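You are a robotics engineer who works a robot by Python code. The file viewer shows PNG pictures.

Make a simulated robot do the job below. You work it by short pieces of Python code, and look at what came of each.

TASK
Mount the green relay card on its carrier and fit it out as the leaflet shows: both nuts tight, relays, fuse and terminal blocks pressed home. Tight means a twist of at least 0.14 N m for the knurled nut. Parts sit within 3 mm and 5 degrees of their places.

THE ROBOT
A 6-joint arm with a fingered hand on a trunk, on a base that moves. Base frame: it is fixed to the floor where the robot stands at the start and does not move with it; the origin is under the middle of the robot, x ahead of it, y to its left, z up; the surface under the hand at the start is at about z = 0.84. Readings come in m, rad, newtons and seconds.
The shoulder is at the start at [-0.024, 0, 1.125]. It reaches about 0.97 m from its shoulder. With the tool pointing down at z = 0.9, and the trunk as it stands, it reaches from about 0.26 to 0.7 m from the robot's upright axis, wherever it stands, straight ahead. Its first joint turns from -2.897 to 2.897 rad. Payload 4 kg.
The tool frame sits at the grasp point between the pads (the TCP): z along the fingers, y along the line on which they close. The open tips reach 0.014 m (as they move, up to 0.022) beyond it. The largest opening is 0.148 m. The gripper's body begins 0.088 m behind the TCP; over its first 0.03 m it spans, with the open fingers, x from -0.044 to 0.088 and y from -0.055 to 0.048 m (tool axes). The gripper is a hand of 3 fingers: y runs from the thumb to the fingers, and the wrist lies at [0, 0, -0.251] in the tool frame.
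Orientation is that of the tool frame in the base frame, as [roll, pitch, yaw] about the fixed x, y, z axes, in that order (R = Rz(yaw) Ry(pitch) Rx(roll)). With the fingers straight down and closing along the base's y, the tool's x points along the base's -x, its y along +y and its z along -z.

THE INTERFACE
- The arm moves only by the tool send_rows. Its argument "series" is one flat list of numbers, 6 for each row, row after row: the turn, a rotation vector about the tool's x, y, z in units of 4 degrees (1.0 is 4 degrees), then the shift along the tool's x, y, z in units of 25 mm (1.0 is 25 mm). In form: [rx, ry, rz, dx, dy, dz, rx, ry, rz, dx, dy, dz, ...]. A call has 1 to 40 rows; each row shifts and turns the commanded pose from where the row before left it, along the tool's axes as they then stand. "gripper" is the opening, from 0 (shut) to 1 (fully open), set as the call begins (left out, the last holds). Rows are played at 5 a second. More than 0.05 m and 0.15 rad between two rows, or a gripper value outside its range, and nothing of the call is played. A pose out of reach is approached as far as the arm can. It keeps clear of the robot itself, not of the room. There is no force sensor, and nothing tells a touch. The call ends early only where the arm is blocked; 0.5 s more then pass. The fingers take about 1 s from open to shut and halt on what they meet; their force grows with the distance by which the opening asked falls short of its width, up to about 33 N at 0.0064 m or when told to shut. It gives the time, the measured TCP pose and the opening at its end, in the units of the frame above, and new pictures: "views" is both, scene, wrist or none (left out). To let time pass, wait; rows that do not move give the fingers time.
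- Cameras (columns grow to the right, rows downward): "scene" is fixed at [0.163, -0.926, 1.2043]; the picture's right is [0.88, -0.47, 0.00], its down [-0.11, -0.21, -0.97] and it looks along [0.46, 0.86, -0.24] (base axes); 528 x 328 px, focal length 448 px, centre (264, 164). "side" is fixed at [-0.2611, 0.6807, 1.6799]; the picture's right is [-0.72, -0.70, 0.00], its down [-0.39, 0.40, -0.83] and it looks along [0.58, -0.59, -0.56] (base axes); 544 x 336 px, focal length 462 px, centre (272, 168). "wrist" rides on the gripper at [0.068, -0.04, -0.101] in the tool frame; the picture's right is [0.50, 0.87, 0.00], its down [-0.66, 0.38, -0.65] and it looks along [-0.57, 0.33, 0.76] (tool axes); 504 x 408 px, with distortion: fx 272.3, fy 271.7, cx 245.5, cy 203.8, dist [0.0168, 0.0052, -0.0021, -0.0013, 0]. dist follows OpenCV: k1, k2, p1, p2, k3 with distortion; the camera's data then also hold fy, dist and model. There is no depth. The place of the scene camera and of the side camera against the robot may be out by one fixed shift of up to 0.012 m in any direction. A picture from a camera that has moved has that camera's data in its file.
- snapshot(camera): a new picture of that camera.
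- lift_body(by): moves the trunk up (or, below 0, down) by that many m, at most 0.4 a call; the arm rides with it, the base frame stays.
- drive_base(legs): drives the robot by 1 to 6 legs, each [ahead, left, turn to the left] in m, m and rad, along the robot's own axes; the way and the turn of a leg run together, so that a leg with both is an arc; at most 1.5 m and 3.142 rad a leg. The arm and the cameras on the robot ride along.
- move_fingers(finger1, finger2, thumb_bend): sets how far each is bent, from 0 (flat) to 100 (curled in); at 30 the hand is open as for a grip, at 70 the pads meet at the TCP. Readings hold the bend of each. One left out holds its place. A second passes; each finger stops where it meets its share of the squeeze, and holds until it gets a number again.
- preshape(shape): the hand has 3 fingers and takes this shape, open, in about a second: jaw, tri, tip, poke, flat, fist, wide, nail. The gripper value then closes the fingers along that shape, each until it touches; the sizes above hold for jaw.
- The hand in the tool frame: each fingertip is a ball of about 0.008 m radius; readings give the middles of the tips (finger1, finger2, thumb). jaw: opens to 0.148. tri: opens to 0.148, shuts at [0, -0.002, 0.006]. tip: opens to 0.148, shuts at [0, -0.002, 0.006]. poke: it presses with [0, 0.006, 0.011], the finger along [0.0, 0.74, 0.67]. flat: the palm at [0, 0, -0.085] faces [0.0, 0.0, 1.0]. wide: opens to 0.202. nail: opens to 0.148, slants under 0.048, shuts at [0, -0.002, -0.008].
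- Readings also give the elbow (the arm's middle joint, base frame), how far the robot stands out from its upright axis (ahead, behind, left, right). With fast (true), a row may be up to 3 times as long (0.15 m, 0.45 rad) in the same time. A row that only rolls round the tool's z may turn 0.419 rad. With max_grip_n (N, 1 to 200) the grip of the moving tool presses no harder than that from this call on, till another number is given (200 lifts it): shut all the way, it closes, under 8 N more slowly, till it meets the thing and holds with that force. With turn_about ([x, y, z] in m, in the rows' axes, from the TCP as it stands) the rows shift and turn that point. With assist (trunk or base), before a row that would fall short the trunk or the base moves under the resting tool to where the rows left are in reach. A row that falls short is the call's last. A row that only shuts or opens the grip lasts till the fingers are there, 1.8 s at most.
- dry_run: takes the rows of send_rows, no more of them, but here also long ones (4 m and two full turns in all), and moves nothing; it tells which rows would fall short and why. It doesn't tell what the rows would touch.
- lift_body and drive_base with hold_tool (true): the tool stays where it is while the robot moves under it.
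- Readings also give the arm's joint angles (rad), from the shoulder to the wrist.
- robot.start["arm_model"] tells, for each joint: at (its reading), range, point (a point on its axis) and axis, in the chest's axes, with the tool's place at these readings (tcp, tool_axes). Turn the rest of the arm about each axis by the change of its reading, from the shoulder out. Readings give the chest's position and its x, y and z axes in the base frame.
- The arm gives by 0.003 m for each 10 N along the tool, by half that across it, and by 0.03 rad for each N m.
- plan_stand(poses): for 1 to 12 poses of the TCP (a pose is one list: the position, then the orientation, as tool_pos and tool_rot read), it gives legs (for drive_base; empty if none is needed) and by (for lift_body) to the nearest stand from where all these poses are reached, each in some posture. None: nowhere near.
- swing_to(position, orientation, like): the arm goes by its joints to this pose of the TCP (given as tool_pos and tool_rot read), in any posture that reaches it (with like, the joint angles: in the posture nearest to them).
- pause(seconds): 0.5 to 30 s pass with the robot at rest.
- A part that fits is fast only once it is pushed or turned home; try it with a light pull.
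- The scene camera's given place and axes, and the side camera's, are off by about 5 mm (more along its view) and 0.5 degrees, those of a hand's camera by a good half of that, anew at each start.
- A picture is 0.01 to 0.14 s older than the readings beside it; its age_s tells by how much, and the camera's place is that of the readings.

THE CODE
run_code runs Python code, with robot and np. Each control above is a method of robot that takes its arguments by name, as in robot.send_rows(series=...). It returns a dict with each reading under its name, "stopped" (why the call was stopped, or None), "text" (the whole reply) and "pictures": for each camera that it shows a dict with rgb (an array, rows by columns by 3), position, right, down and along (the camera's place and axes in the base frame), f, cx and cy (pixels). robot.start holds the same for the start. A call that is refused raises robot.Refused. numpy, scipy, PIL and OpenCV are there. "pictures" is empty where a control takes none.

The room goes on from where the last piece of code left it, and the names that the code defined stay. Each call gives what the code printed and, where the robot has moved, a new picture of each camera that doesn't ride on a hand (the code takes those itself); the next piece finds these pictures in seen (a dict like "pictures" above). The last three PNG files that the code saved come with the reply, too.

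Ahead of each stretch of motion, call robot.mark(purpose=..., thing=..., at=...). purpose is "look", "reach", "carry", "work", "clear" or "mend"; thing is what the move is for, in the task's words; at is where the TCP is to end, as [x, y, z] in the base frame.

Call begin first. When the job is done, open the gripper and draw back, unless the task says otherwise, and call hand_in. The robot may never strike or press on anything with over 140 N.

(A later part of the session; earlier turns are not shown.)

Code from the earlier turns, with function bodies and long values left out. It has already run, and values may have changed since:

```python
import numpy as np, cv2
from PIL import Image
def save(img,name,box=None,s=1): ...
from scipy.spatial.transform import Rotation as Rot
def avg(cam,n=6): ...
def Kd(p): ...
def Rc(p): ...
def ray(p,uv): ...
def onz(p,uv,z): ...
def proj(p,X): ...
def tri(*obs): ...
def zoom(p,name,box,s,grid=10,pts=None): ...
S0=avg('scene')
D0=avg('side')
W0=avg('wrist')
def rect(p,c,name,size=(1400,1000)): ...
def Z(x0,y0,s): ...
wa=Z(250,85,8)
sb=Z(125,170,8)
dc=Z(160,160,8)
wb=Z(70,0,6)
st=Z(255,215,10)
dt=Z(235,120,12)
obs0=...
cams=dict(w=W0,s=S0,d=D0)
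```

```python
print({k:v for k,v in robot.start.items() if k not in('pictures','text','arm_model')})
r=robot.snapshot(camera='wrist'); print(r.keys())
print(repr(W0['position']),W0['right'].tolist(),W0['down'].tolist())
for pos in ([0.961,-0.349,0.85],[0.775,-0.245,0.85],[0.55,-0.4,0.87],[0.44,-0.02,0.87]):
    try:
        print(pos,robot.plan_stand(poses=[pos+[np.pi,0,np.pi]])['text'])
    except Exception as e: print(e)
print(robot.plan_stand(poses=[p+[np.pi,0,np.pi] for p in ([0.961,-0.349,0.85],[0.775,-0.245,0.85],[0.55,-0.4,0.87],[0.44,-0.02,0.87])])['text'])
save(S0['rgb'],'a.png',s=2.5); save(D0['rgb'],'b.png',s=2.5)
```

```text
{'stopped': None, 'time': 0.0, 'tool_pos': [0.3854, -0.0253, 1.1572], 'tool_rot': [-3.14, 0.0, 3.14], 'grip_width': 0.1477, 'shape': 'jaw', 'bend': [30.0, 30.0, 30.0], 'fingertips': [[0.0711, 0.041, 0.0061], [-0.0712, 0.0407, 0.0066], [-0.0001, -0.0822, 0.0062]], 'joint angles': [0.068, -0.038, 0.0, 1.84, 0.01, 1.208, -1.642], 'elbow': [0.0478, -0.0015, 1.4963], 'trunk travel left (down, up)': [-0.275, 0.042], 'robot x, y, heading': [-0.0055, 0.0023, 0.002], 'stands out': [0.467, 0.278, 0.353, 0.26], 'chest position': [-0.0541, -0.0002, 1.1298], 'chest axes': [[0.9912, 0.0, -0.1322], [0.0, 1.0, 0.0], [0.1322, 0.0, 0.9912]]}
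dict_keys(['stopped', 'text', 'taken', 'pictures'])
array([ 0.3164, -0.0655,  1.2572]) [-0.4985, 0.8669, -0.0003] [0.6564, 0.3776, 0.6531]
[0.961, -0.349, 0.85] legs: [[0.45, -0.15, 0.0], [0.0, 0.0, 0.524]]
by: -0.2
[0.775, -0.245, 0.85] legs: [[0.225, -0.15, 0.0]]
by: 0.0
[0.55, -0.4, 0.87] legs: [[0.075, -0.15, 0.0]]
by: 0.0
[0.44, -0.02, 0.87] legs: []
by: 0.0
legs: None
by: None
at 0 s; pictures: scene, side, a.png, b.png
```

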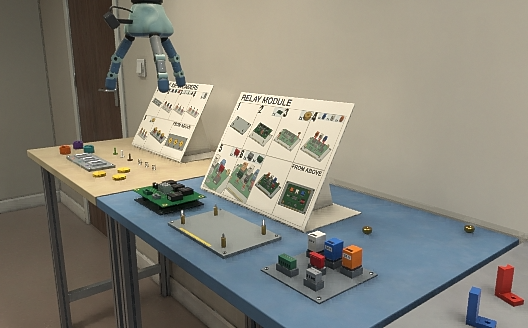

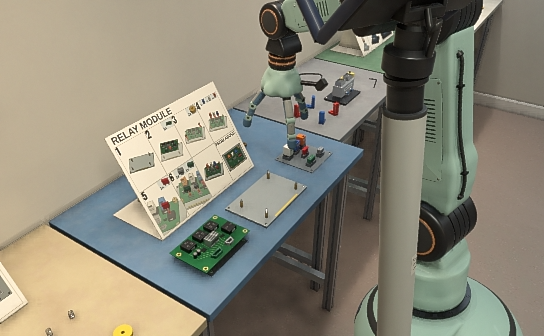

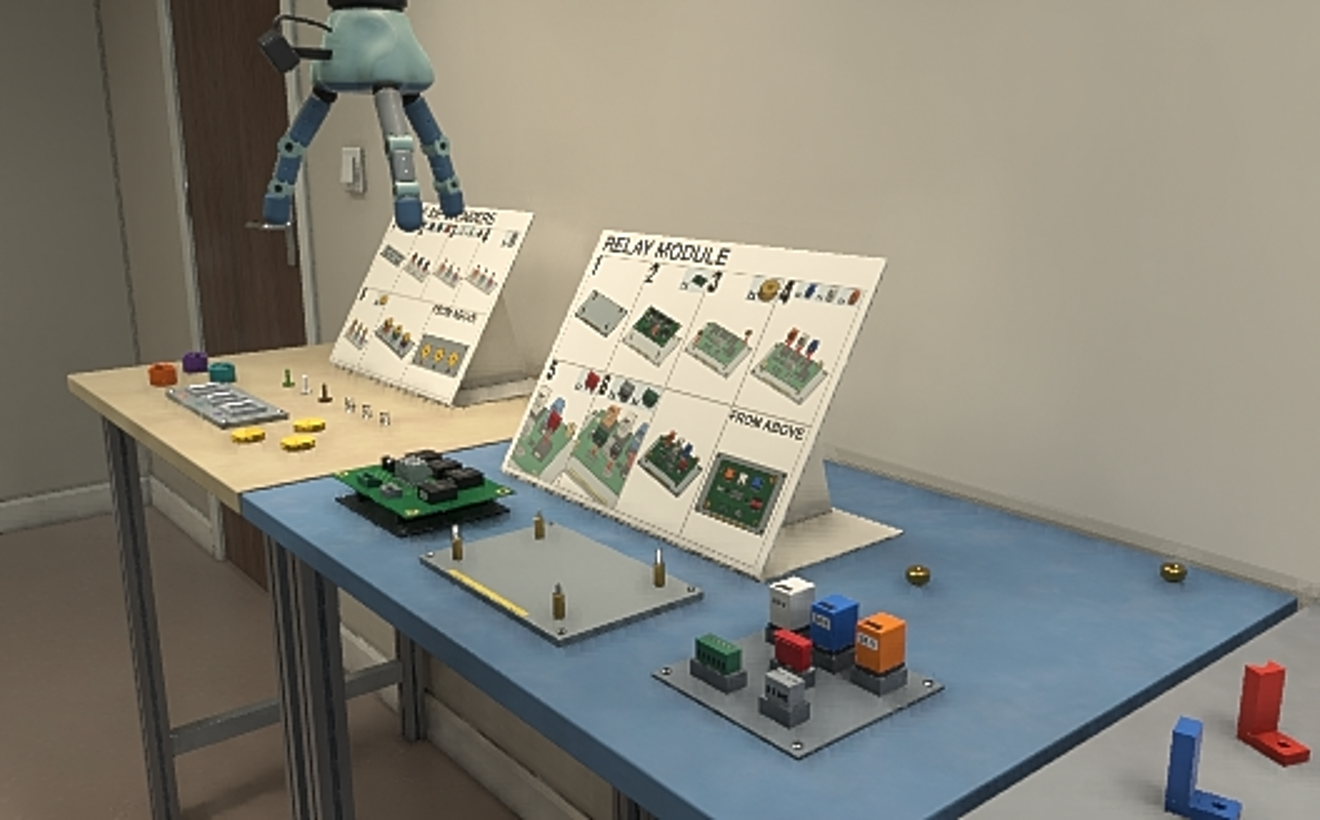

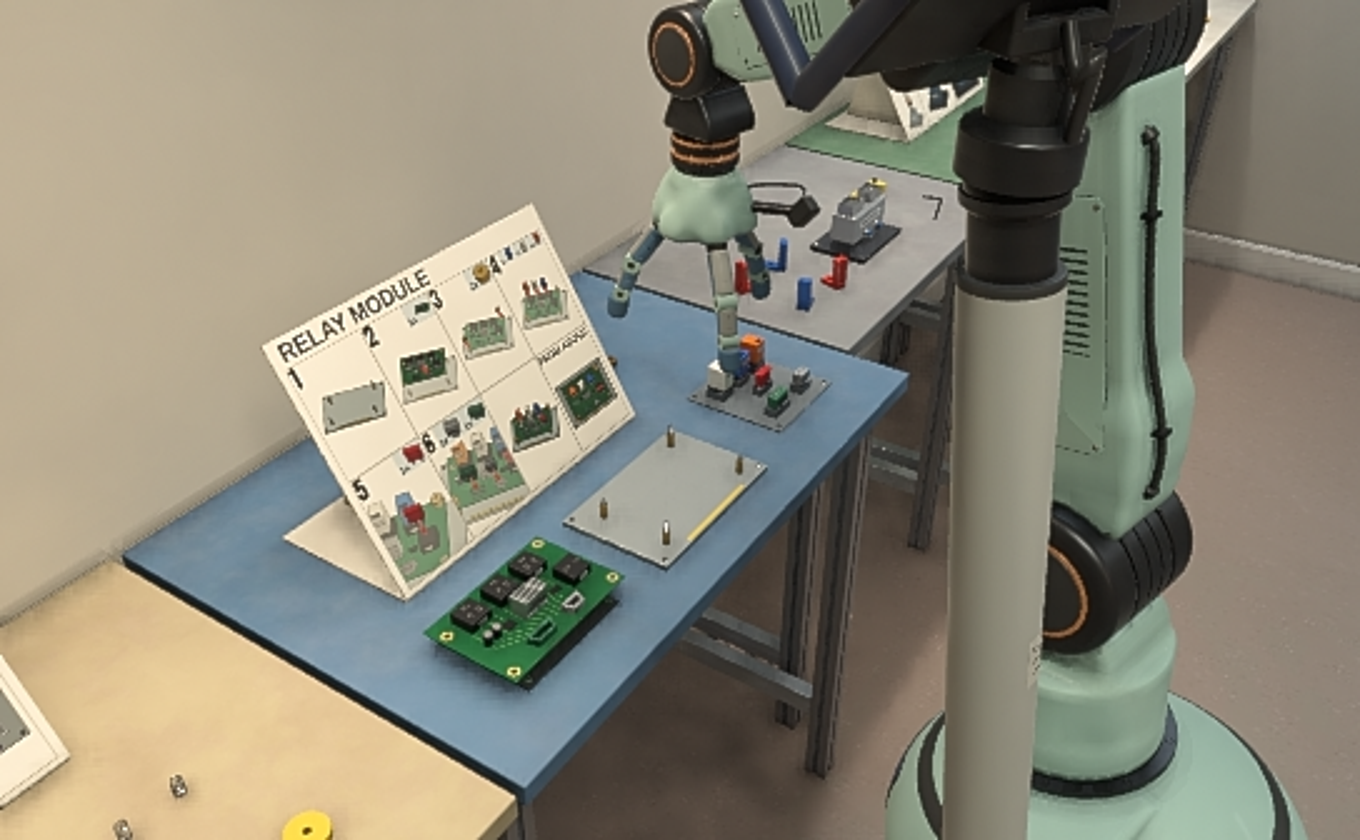

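```python
q=Z(0,0,2.5)
zt=0.837
for n,(p,uv) in dict(FL_s=(S0,q(243,492)),BR_s=(S0,q(1298,597)),FL_d=(D0,q(522,790)),FR_d=(D0,q(907,373)),BL_d=(D0,q(124,555)),BR_d=(D0,q(583,272)),lfL=(D0,q(405,598)),lfBL=(D0,q(284,539)),lfBR=(S0,q(902,533))).items():
    print(n,onz(p,uv,zt))
print('leaf top R',tri((S0,q(886,258)),(D0,q(531,205))))
print('leaf top L',tri((S0,q(603,230)),(D0,q(262,346))))
print('leg',onz(D0,q(820,772),0),onz(D0,q(790,722),0),onz(D0,q(920,545),0))
print('robot base', onz(D0,q(1105,740),0.35))
# tool pose from the wrist camera's data
def Rrpy(r): return Rot.from_euler('xyz',r).as_matrix()
Rt0=Rrpy([np.pi,0,np.pi])
print(Rt0.T@(W0['position']-np.array(robot.start['tool_pos'])), Rt0.T@Rc(W0))
AM=robot.start['arm_model']
def fk(qs,rd=None):
    rd=rd or robot.start
    R=np.eye(3);t=np.zeros(3)
    for i in range(7):
        a=np.array(AM['axis'][i]);
        if np.linalg.norm(a)<.1: continue
        a=a/np.linalg.norm(a);p=np.array(AM['point'][i])
        Ri=Rot.from_rotvec(a*(qs[i]-AM['at'][i])).as_matrix()
        t=t+R@(p-Ri@p);R=R@Ri
    C=np.array(rd['chest axes']).T
    return np.array(rd['chest position'])+C@(R@np.array(AM['tcp'])+t), C@R@np.array(AM['tool_axes']).T
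print(fk(robot.start['joint angles']))
```

```text
FL_s [0.3059 0.2818 0.837 ]
BR_s [ 1.0256 -0.418   0.837 ]
FL_d [0.3045 0.302  0.837 ]
FR_d [ 0.47   -0.5214  0.837 ]
BL_d [0.8706 0.4091 0.837 ]
BR_d [ 1.0267 -0.4145  0.837 ]
lfL [0.5873 0.2309 0.837 ]
lfBL [0.7677 0.2703 0.837 ]
lfBR [ 0.8392 -0.1461  0.837 ]
leaf top R (array([ 0.8042, -0.147 ,  1.1009]), [array([ 0.4, -0.8]), array([0.1, 0.6])])
leaf top L (array([0.7234, 0.2624, 1.1006]), [array([ 0.6, -1.2]), array([0.4, 1.5])])
leg [ 0.5134 -0.4721  0.    ] [ 0.6263 -0.5239  0.    ] [ 0.7462 -1.1235  0.    ]
robot base [ 0.0894 -0.5681  0.35  ]
[ 0.069  -0.0402 -0.1   ] [[ 0.4985 -0.6564 -0.5663]
 [ 0.8669  0.3776  0.3254]
 [ 0.0003 -0.6531  0.7572]]
(array([ 0.3843, -0.0252,  1.1569]), array([[-1.    , -0.0002, -0.0007],
       [-0.0002,  1.    ,  0.0004],
       [ 0.0007,  0.0004, -1.    ]]))
at 0 s; pictures: none, as the robot has not moved
```

```python
from scipy.spatial.transform import Slerp
def Rdown(yaw_deg):
    # yaw 0 = start orientation; positive = turned counter-clockwise seen from above
    return Rot.from_euler('z',yaw_deg,degrees=True).as_matrix()@np.diag([-1.,1,-1])
def rows_from(p0,R0,poses):
    out=[];p,R=np.array(p0,float),R0
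    for p1,R1 in poses:
        out+=list(Rot.from_matrix(R.T@R1).as_rotvec()/np.radians(4))+list(R.T@(np.array(p1)-p)/0.025)
        p,R=np.array(p1,float),R1
    return [float(x) for x in out]
p0=np.array(robot.start['tool_pos'])
for d in (0.62,0.66,0.70,0.74,0.78,0.82,0.86):
    r=robot.dry_run(series=rows_from(p0,Rdown(0),[([d,0,0.85],Rdown(0))]))
    print(d,r['text'])
```

```text
0.62 every row is in reach
fingertips at the last pose, as now bent (base frame): [[0.548, 0.041, 0.843], [0.69, 0.041, 0.843], [0.619, -0.082, 0.843]]
0.66 every row is in reach
fingertips at the last pose, as now bent (base frame): [[0.588, 0.041, 0.843], [0.73, 0.041, 0.843], [0.659, -0.082, 0.843]]
0.7 every row is in reach
fingertips at the last pose, as now bent (base frame): [[0.628, 0.041, 0.843], [0.77, 0.041, 0.843], [0.699, -0.082, 0.843]]
0.74 would fall short: row 1 (row 1: the arm is stretched; short by 0.052 m and 0.0 rad; no clear posture reaches the last pose from here; it does with the base 0.1 m ahead and 0.0 to the left; it does with the tool turned by [0.0, -0.524, 0.0] rad about the base axes; with assist the robot looks for a place from which the rows are in reach)
fingertips at the last pose, as now bent (base frame): [[0.668, 0.041, 0.843], [0.81, 0.041, 0.843], [0.739, -0.082, 0.843]]
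0.78 would fall short: row 1 (row 1: the arm is stretched; short by 0.102 m and 0.0 rad; no clear posture reaches the last pose from here; it does with the base 0.2 m ahead and 0.0 to the left; with assist the robot looks for a place from which the rows are in reach)
fingertips at the last pose, as now bent (base frame): [[0.708, 0.041, 0.843], [0.85, 0.041, 0.843], [0.779, -0.082, 0.843]]
0.82 would fall short: row 1 (row 1: the arm is stretched; short by 0.149 m and 0.0 rad; no clear posture reaches the last pose from here; it does with the base 0.2 m ahead and 0.0 to the left; with assist the robot looks for a place from which the rows are in reach)
fingertips at the last pose, as now bent (base frame): [[0.748, 0.041, 0.843], [0.89, 0.041, 0.843], [0.819, -0.082, 0.843]]
0.86 would fall short: row 1 (row 1: the arm is stretched; short by 0.195 m and 0.0 rad; no clear posture reaches the last pose from here; it does with the base 0.3 m ahead and 0.0 to the left; with assist the robot looks for a place from which the rows are in reach)
fingertips at the last pose, as now bent (base frame): [[0.788, 0.041, 0.843], [0.93, 0.041, 0.843], [0.859, -0.082, 0.843]]
at 0 s; pictures: scene, side
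```

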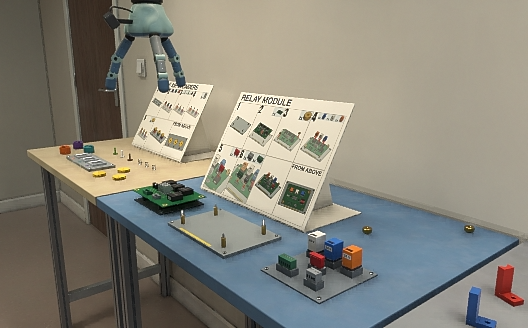

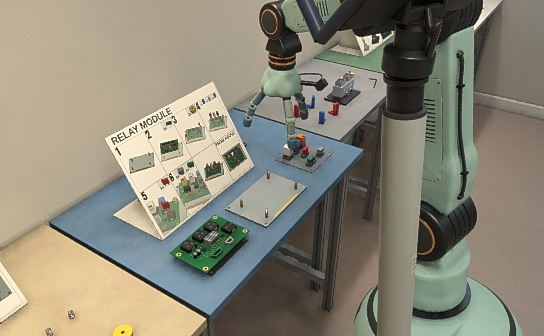

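```python
tl=np.arccos(0.7572); az=np.radians(30)
Rtc=np.array([[np.sin(az),np.cos(az),0],[-np.cos(az)*np.cos(tl),np.sin(az)*np.cos(tl),-np.sin(tl)],[-np.cos(az)*np.sin(tl),np.sin(az)*np.sin(tl),np.cos(tl)]]).T
ST=dict(p=p0.copy(),R=Rdown(0),rd=robot.start)
V={'W0':W0,'S0':S0,'D0':D0}
W0['rd']=robot.start
def plan(wps,v=0.035,w=0.13,pc=None,Rc_=None,blend=0.04,ease=True,nmin=1):
    """smooth rows through waypoints [(p,R)], corners rounded"""
    pc=ST['p'] if pc is None else pc; Rc_=ST['R'] if Rc_ is None else Rc_
    Ps=[np.array(pc,float)];Rs=[Rc_]
    for p,R in wps: Ps.append(np.array(p,float));Rs.append(Rs[-1] if R is None else R)
    seg=[max(np.linalg.norm(Ps[i+1]-Ps[i])/v,np.linalg.norm(Rot.from_matrix(Rs[i].T@Rs[i+1]).as_rotvec())/w,1e-6) for i in range(len(wps))]
    T=np.r_[0,np.cumsum(seg)];L=T[-1]
    sl=Slerp(T,Rot.from_matrix(np.array(Rs)));PA=np.array(Ps)
    def pos(s):
        s=np.clip(s,0,L); return np.array([np.interp(s,T,PA[:,k]) for k in range(3)])
    n=max(nmin,int(np.ceil(L+(2 if ease and L>1.5 else 0))))
    wt=np.ones(n)
    if ease and n>=4: wt[0]=wt[-1]=.35; wt[1]=min(wt[1],.75); wt[-2]=min(wt[-2],.75)
    ss=np.cumsum(wt)/wt.sum()*L
    out=[]
    for s in ss:
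        h=min(blend/v,s,L-s)
        p=np.mean([pos(s+a*h) for a in np.linspace(-1,1,9)],0) if len(wps)>1 else pos(s)
        out.append((p,sl(min(s,L)).as_matrix()))
    return out
def brief(r):
    return 't=%.1f pos=%s rot=%s w=%s bend=%s q=%s stopped=%s'%(r['time'],r['tool_pos'],r['tool_rot'],r['grip_width'],r['bend'],r['joint angles'],r['stopped'])
def play(poses,quiet=False,**kw):
    for i in range(0,len(poses),40):
        ch=poses[i:i+40]
        r=robot.send_rows(series=rows_from(ST['p'],ST['R'],ch),**kw)
        ST['p'],ST['R']=np.array(ch[-1][0]),ch[-1][1]; ST['rd']=r
        if r['stopped']: print('STOPPED',r['text']); break
    if not quiet: print(brief(r),'| meas-cmd mm',np.round((np.array(r['tool_pos'])-ST['p'])*1e3,1))
    return r
def go(wps,v=0.035,w=0.13,blend=0.04,nmin=1,**kw): return play(plan(wps,v,w,blend=blend,nmin=nmin),**kw)
def look(name,fixed=False,n=4):
    p=avg('wrist',n); p['rd']=ST['rd']; V['W'+name]=p
    Rt=Rc(p)@Rtc.T
    print(name,'cam in tool',Rt.T@(p['position']-np.array(ST['rd']['tool_pos'])),'rot meas-cmd deg',np.round(np.degrees(Rot.from_matrix(Rt@ST['R'].T).as_rotvec()),2))
    if fixed:
        V['S'+name]=avg('scene',n);V['D'+name]=avg('side',n)
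        V['S'+name]['rd']=V['D'+name]['rd']=ST['rd']
    return p
robot.mark(purpose='reach',thing='green relay card',at=[0.461,0.159,0.875])
go([([0.425,0.075,1.05],Rdown(-42))])
look('1')
go([([0.461,0.159,0.96],Rdown(-78.8))])
look('2',True)
save(V['W1']['rgb'],'a.png',s=2);save(V['W2']['rgb'],'b.png',s=2)
```

```text
t=2.1 pos=[0.4251, 0.0766, 1.051] rot=[3.136, 0.003, 2.409] w=0.1477 bend=[30.0, 30.0, 30.0] q=[-0.178, 0.18, 0.0, 1.88, -0.031, 0.946, -0.646] stopped=None | meas-cmd mm [0.1 1.6 1. ]
1 cam in tool [ 0.0669 -0.041  -0.0997] rot meas-cmd deg [-0.06 -0.36  0.11]
t=4.0 pos=[0.4613, 0.1602, 0.959] rot=[-3.14, 0.0, 1.768] w=0.1477 bend=[30.0, 30.0, 30.0] q=[-0.328, 0.445, 0.0, 1.759, -0.058, 0.812, 0.169] stopped=None | meas-cmd mm [ 0.3  1.2 -1. ]
2 cam in tool [ 0.0696 -0.0396 -0.1011] rot meas-cmd deg [-0.01 -0.15 -0.  ]
at 4 s; pictures: scene, side, a.png, b.png
```

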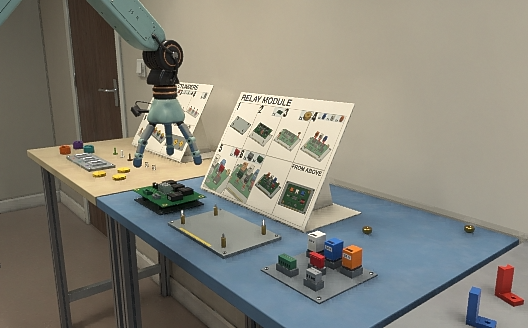

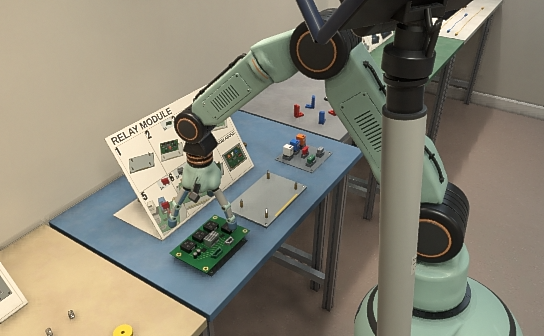

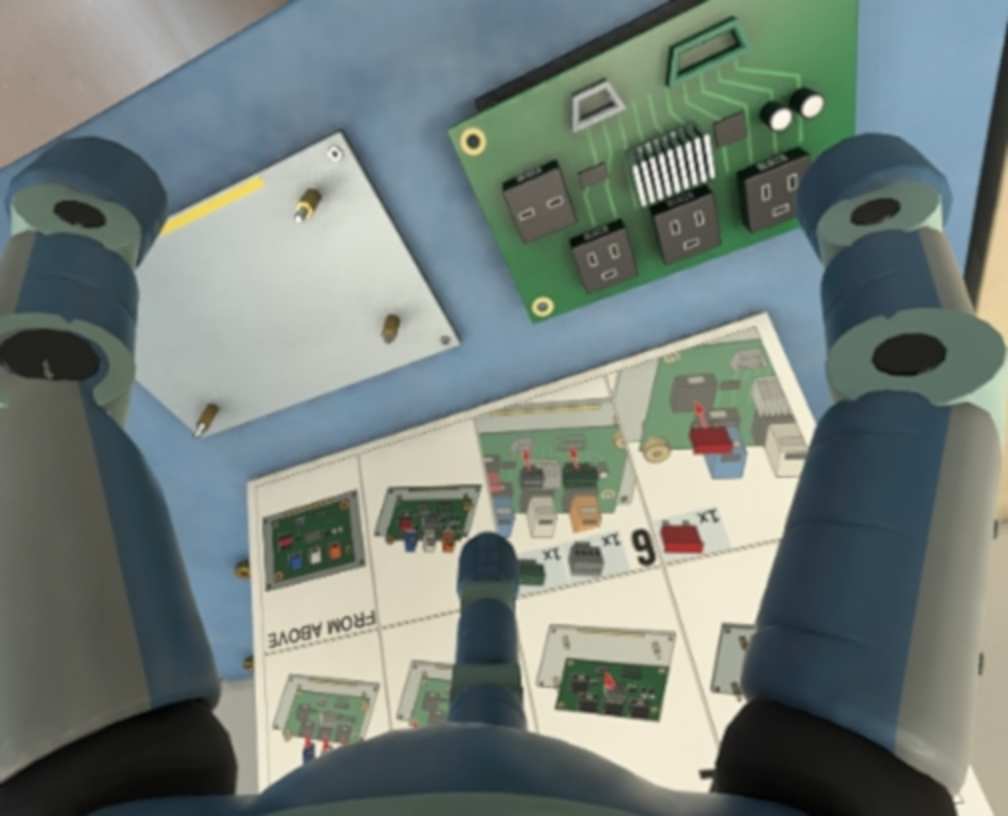

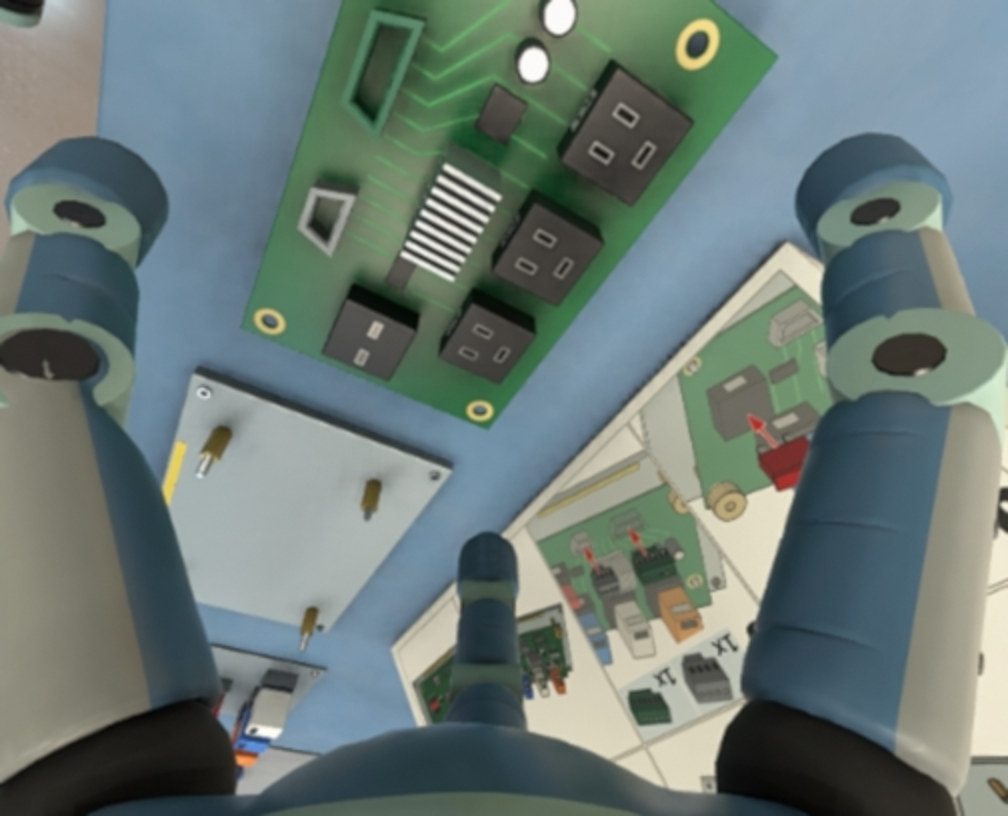

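```python
for k in ('W0','W1','W2'):
    p=V[k];Rt=Rc(p)@Rtc.T
    print(k,p['position']-Rt@np.array([0.0683,-0.0394,-0.101]),p['rd']['tool_pos'],np.round(Rot.from_matrix(Rt).as_euler('xyz'),4),p['rd']['tool_rot'],fk(p['rd']['joint angles'],p['rd'])[0],p['rd']['robot x, y, heading'],p['rd']['chest position'])
zoom(V['W1'],'a.png',(215,0,440,170),6)
zoom(V['W2'],'b.png',(115,0,395,220),5)
zoom(V['W2'],'c.png',(70,175,240,385),6)
```

```text
W0 [ 0.3848 -0.0262  1.1562] [0.3854, -0.0253, 1.1572] [-3.1413  0.0001  3.1398] [-3.14, 0.0, 3.14] [ 0.3843 -0.0252  1.1569] [-0.0055, 0.0023, 0.002] [-0.0541, -0.0002, 1.1298]
W1 [0.4251 0.0744 1.0497] [0.4251, 0.0766, 1.051] [3.1382 0.0054 2.4104] [3.136, 0.003, 2.409] [0.4246 0.0753 1.0502] [-0.0055, 0.0023, 0.002] [-0.0542, -0.0002, 1.1298]
W2 [0.4609 0.1614 0.959 ] [0.4613, 0.1602, 0.959] [3.139  0.0007 1.7663] [-3.14, 0.0, 1.768] [0.4614 0.1599 0.9594] [-0.0055, 0.0023, 0.002] [-0.054, -0.0003, 1.1298]
at 4 s; pictures: a.png, b.png, c.png
```

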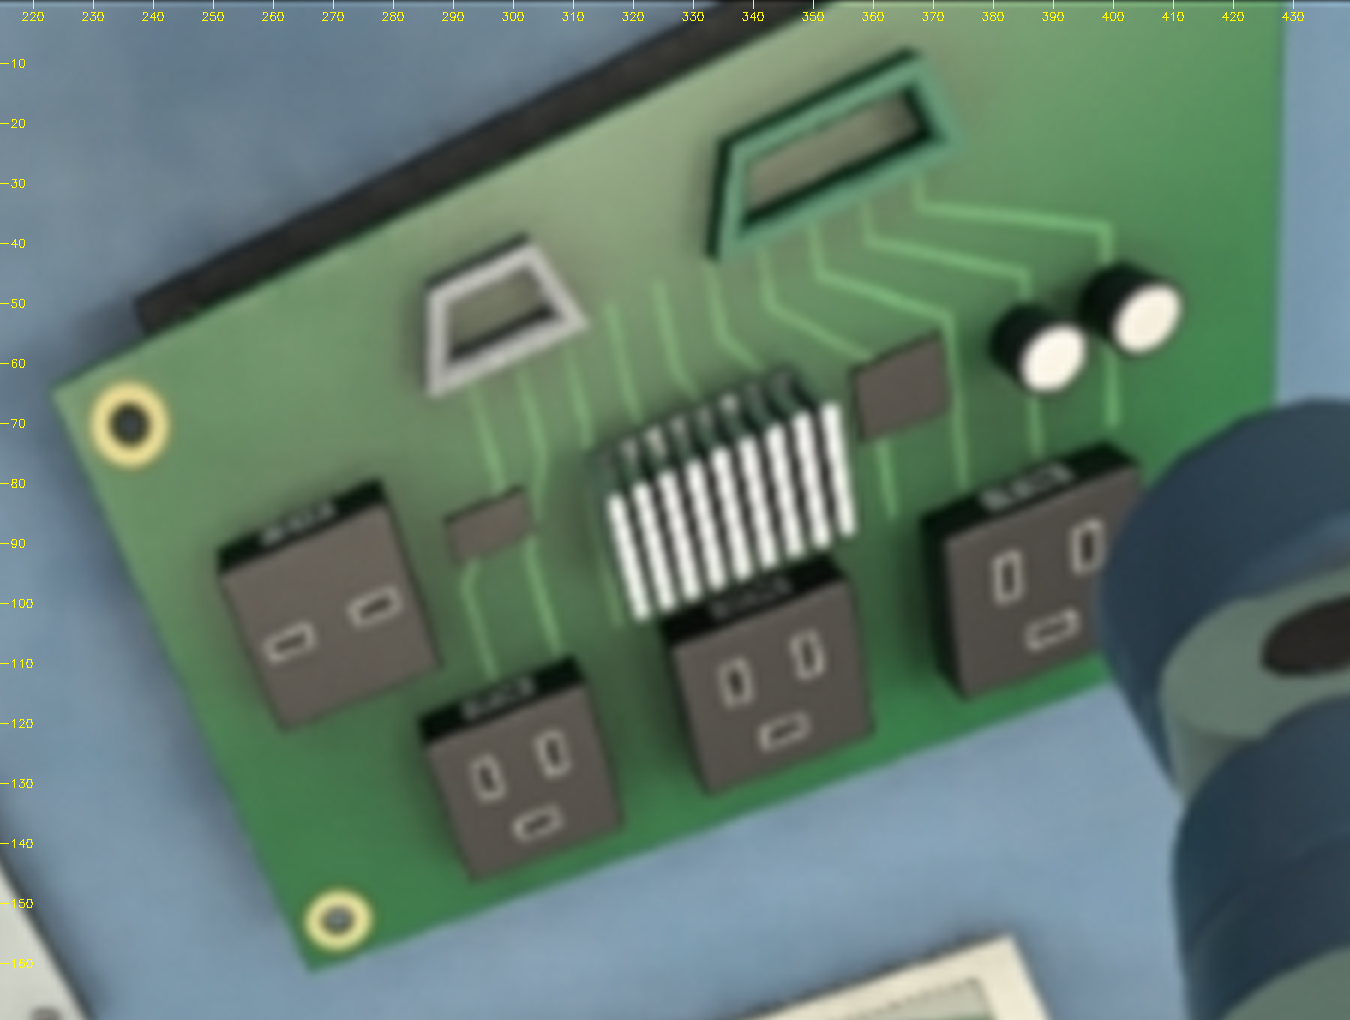

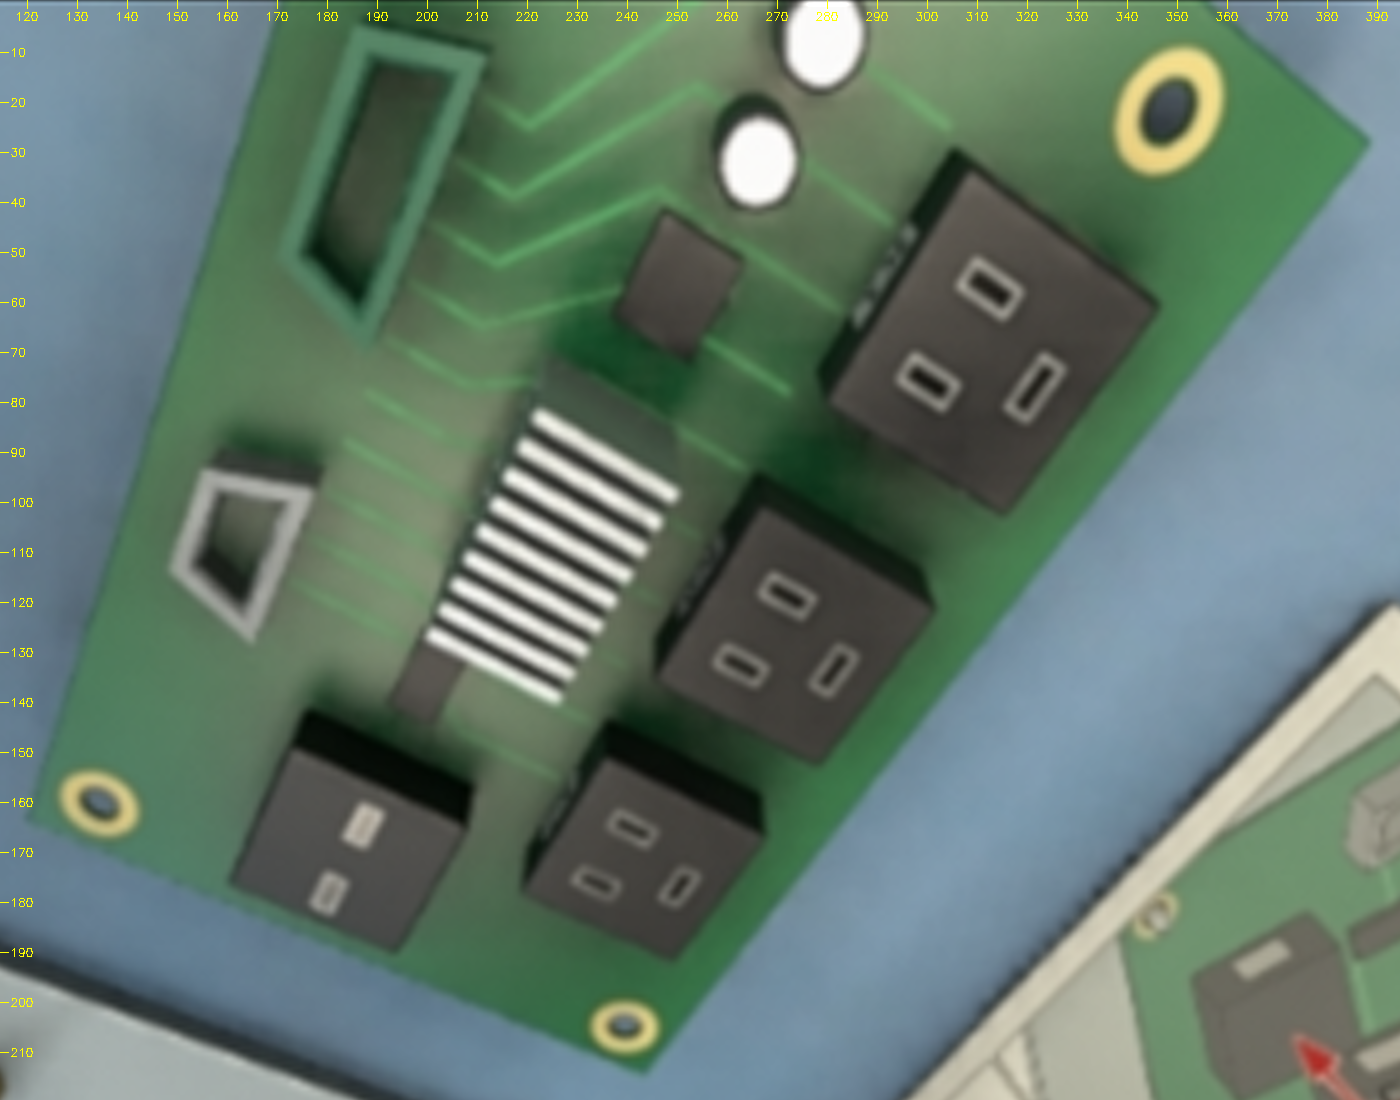

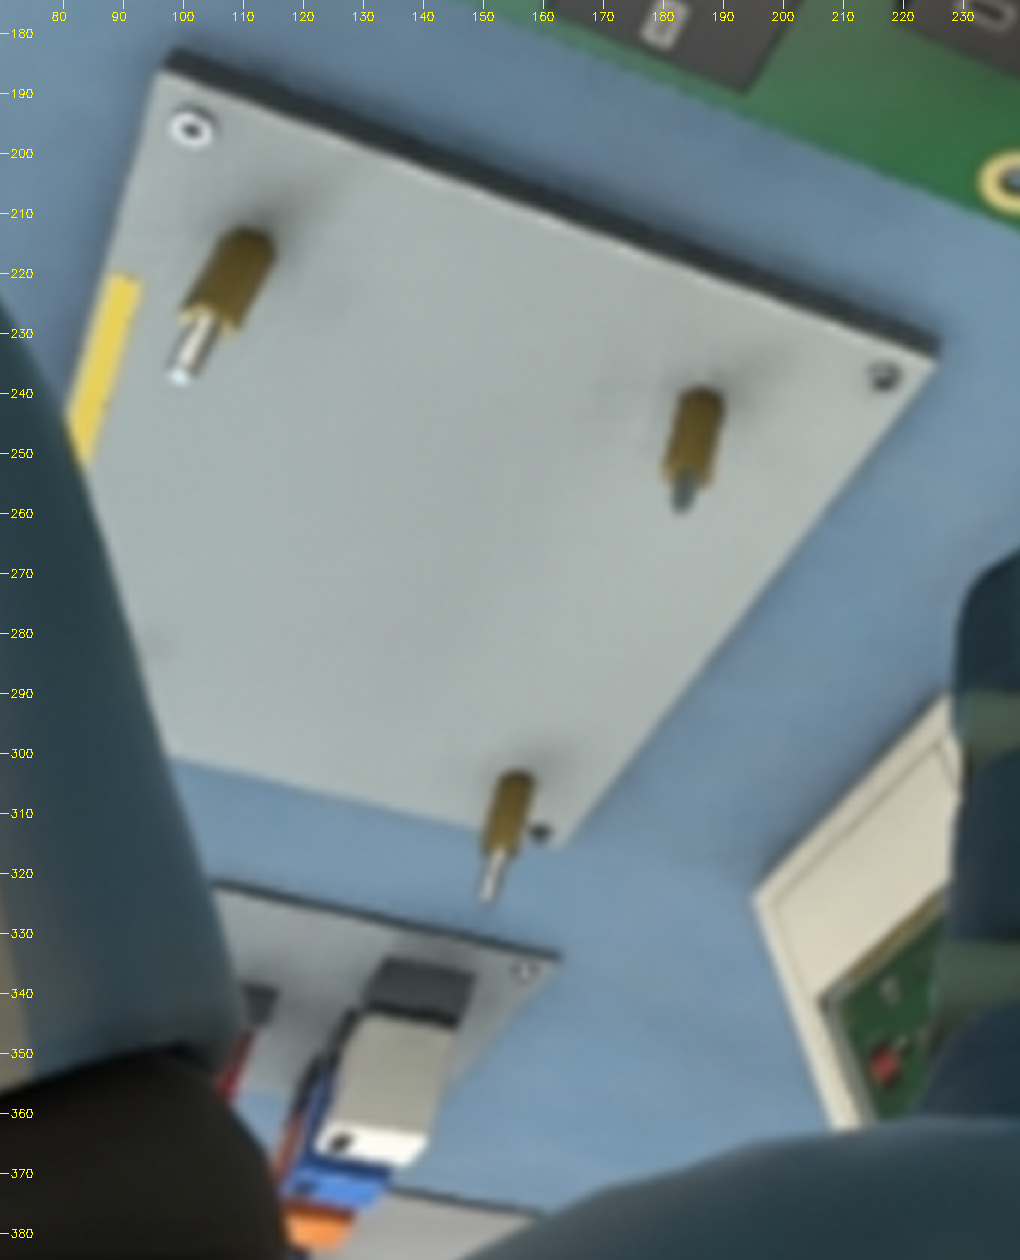

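```python
zoom(V['W1'],'a.png',(60,55,240,230),6)
Image.fromarray(cv2.rotate(zoom(V['W1'],None,(115,150,415,395),4.5,0),cv2.ROTATE_180)).save('b.png')
zoom(V['S2'],'c.png',(120,90,220,220),8)
```

```text
at 4 s; pictures: a.png, b.png, c.png
```

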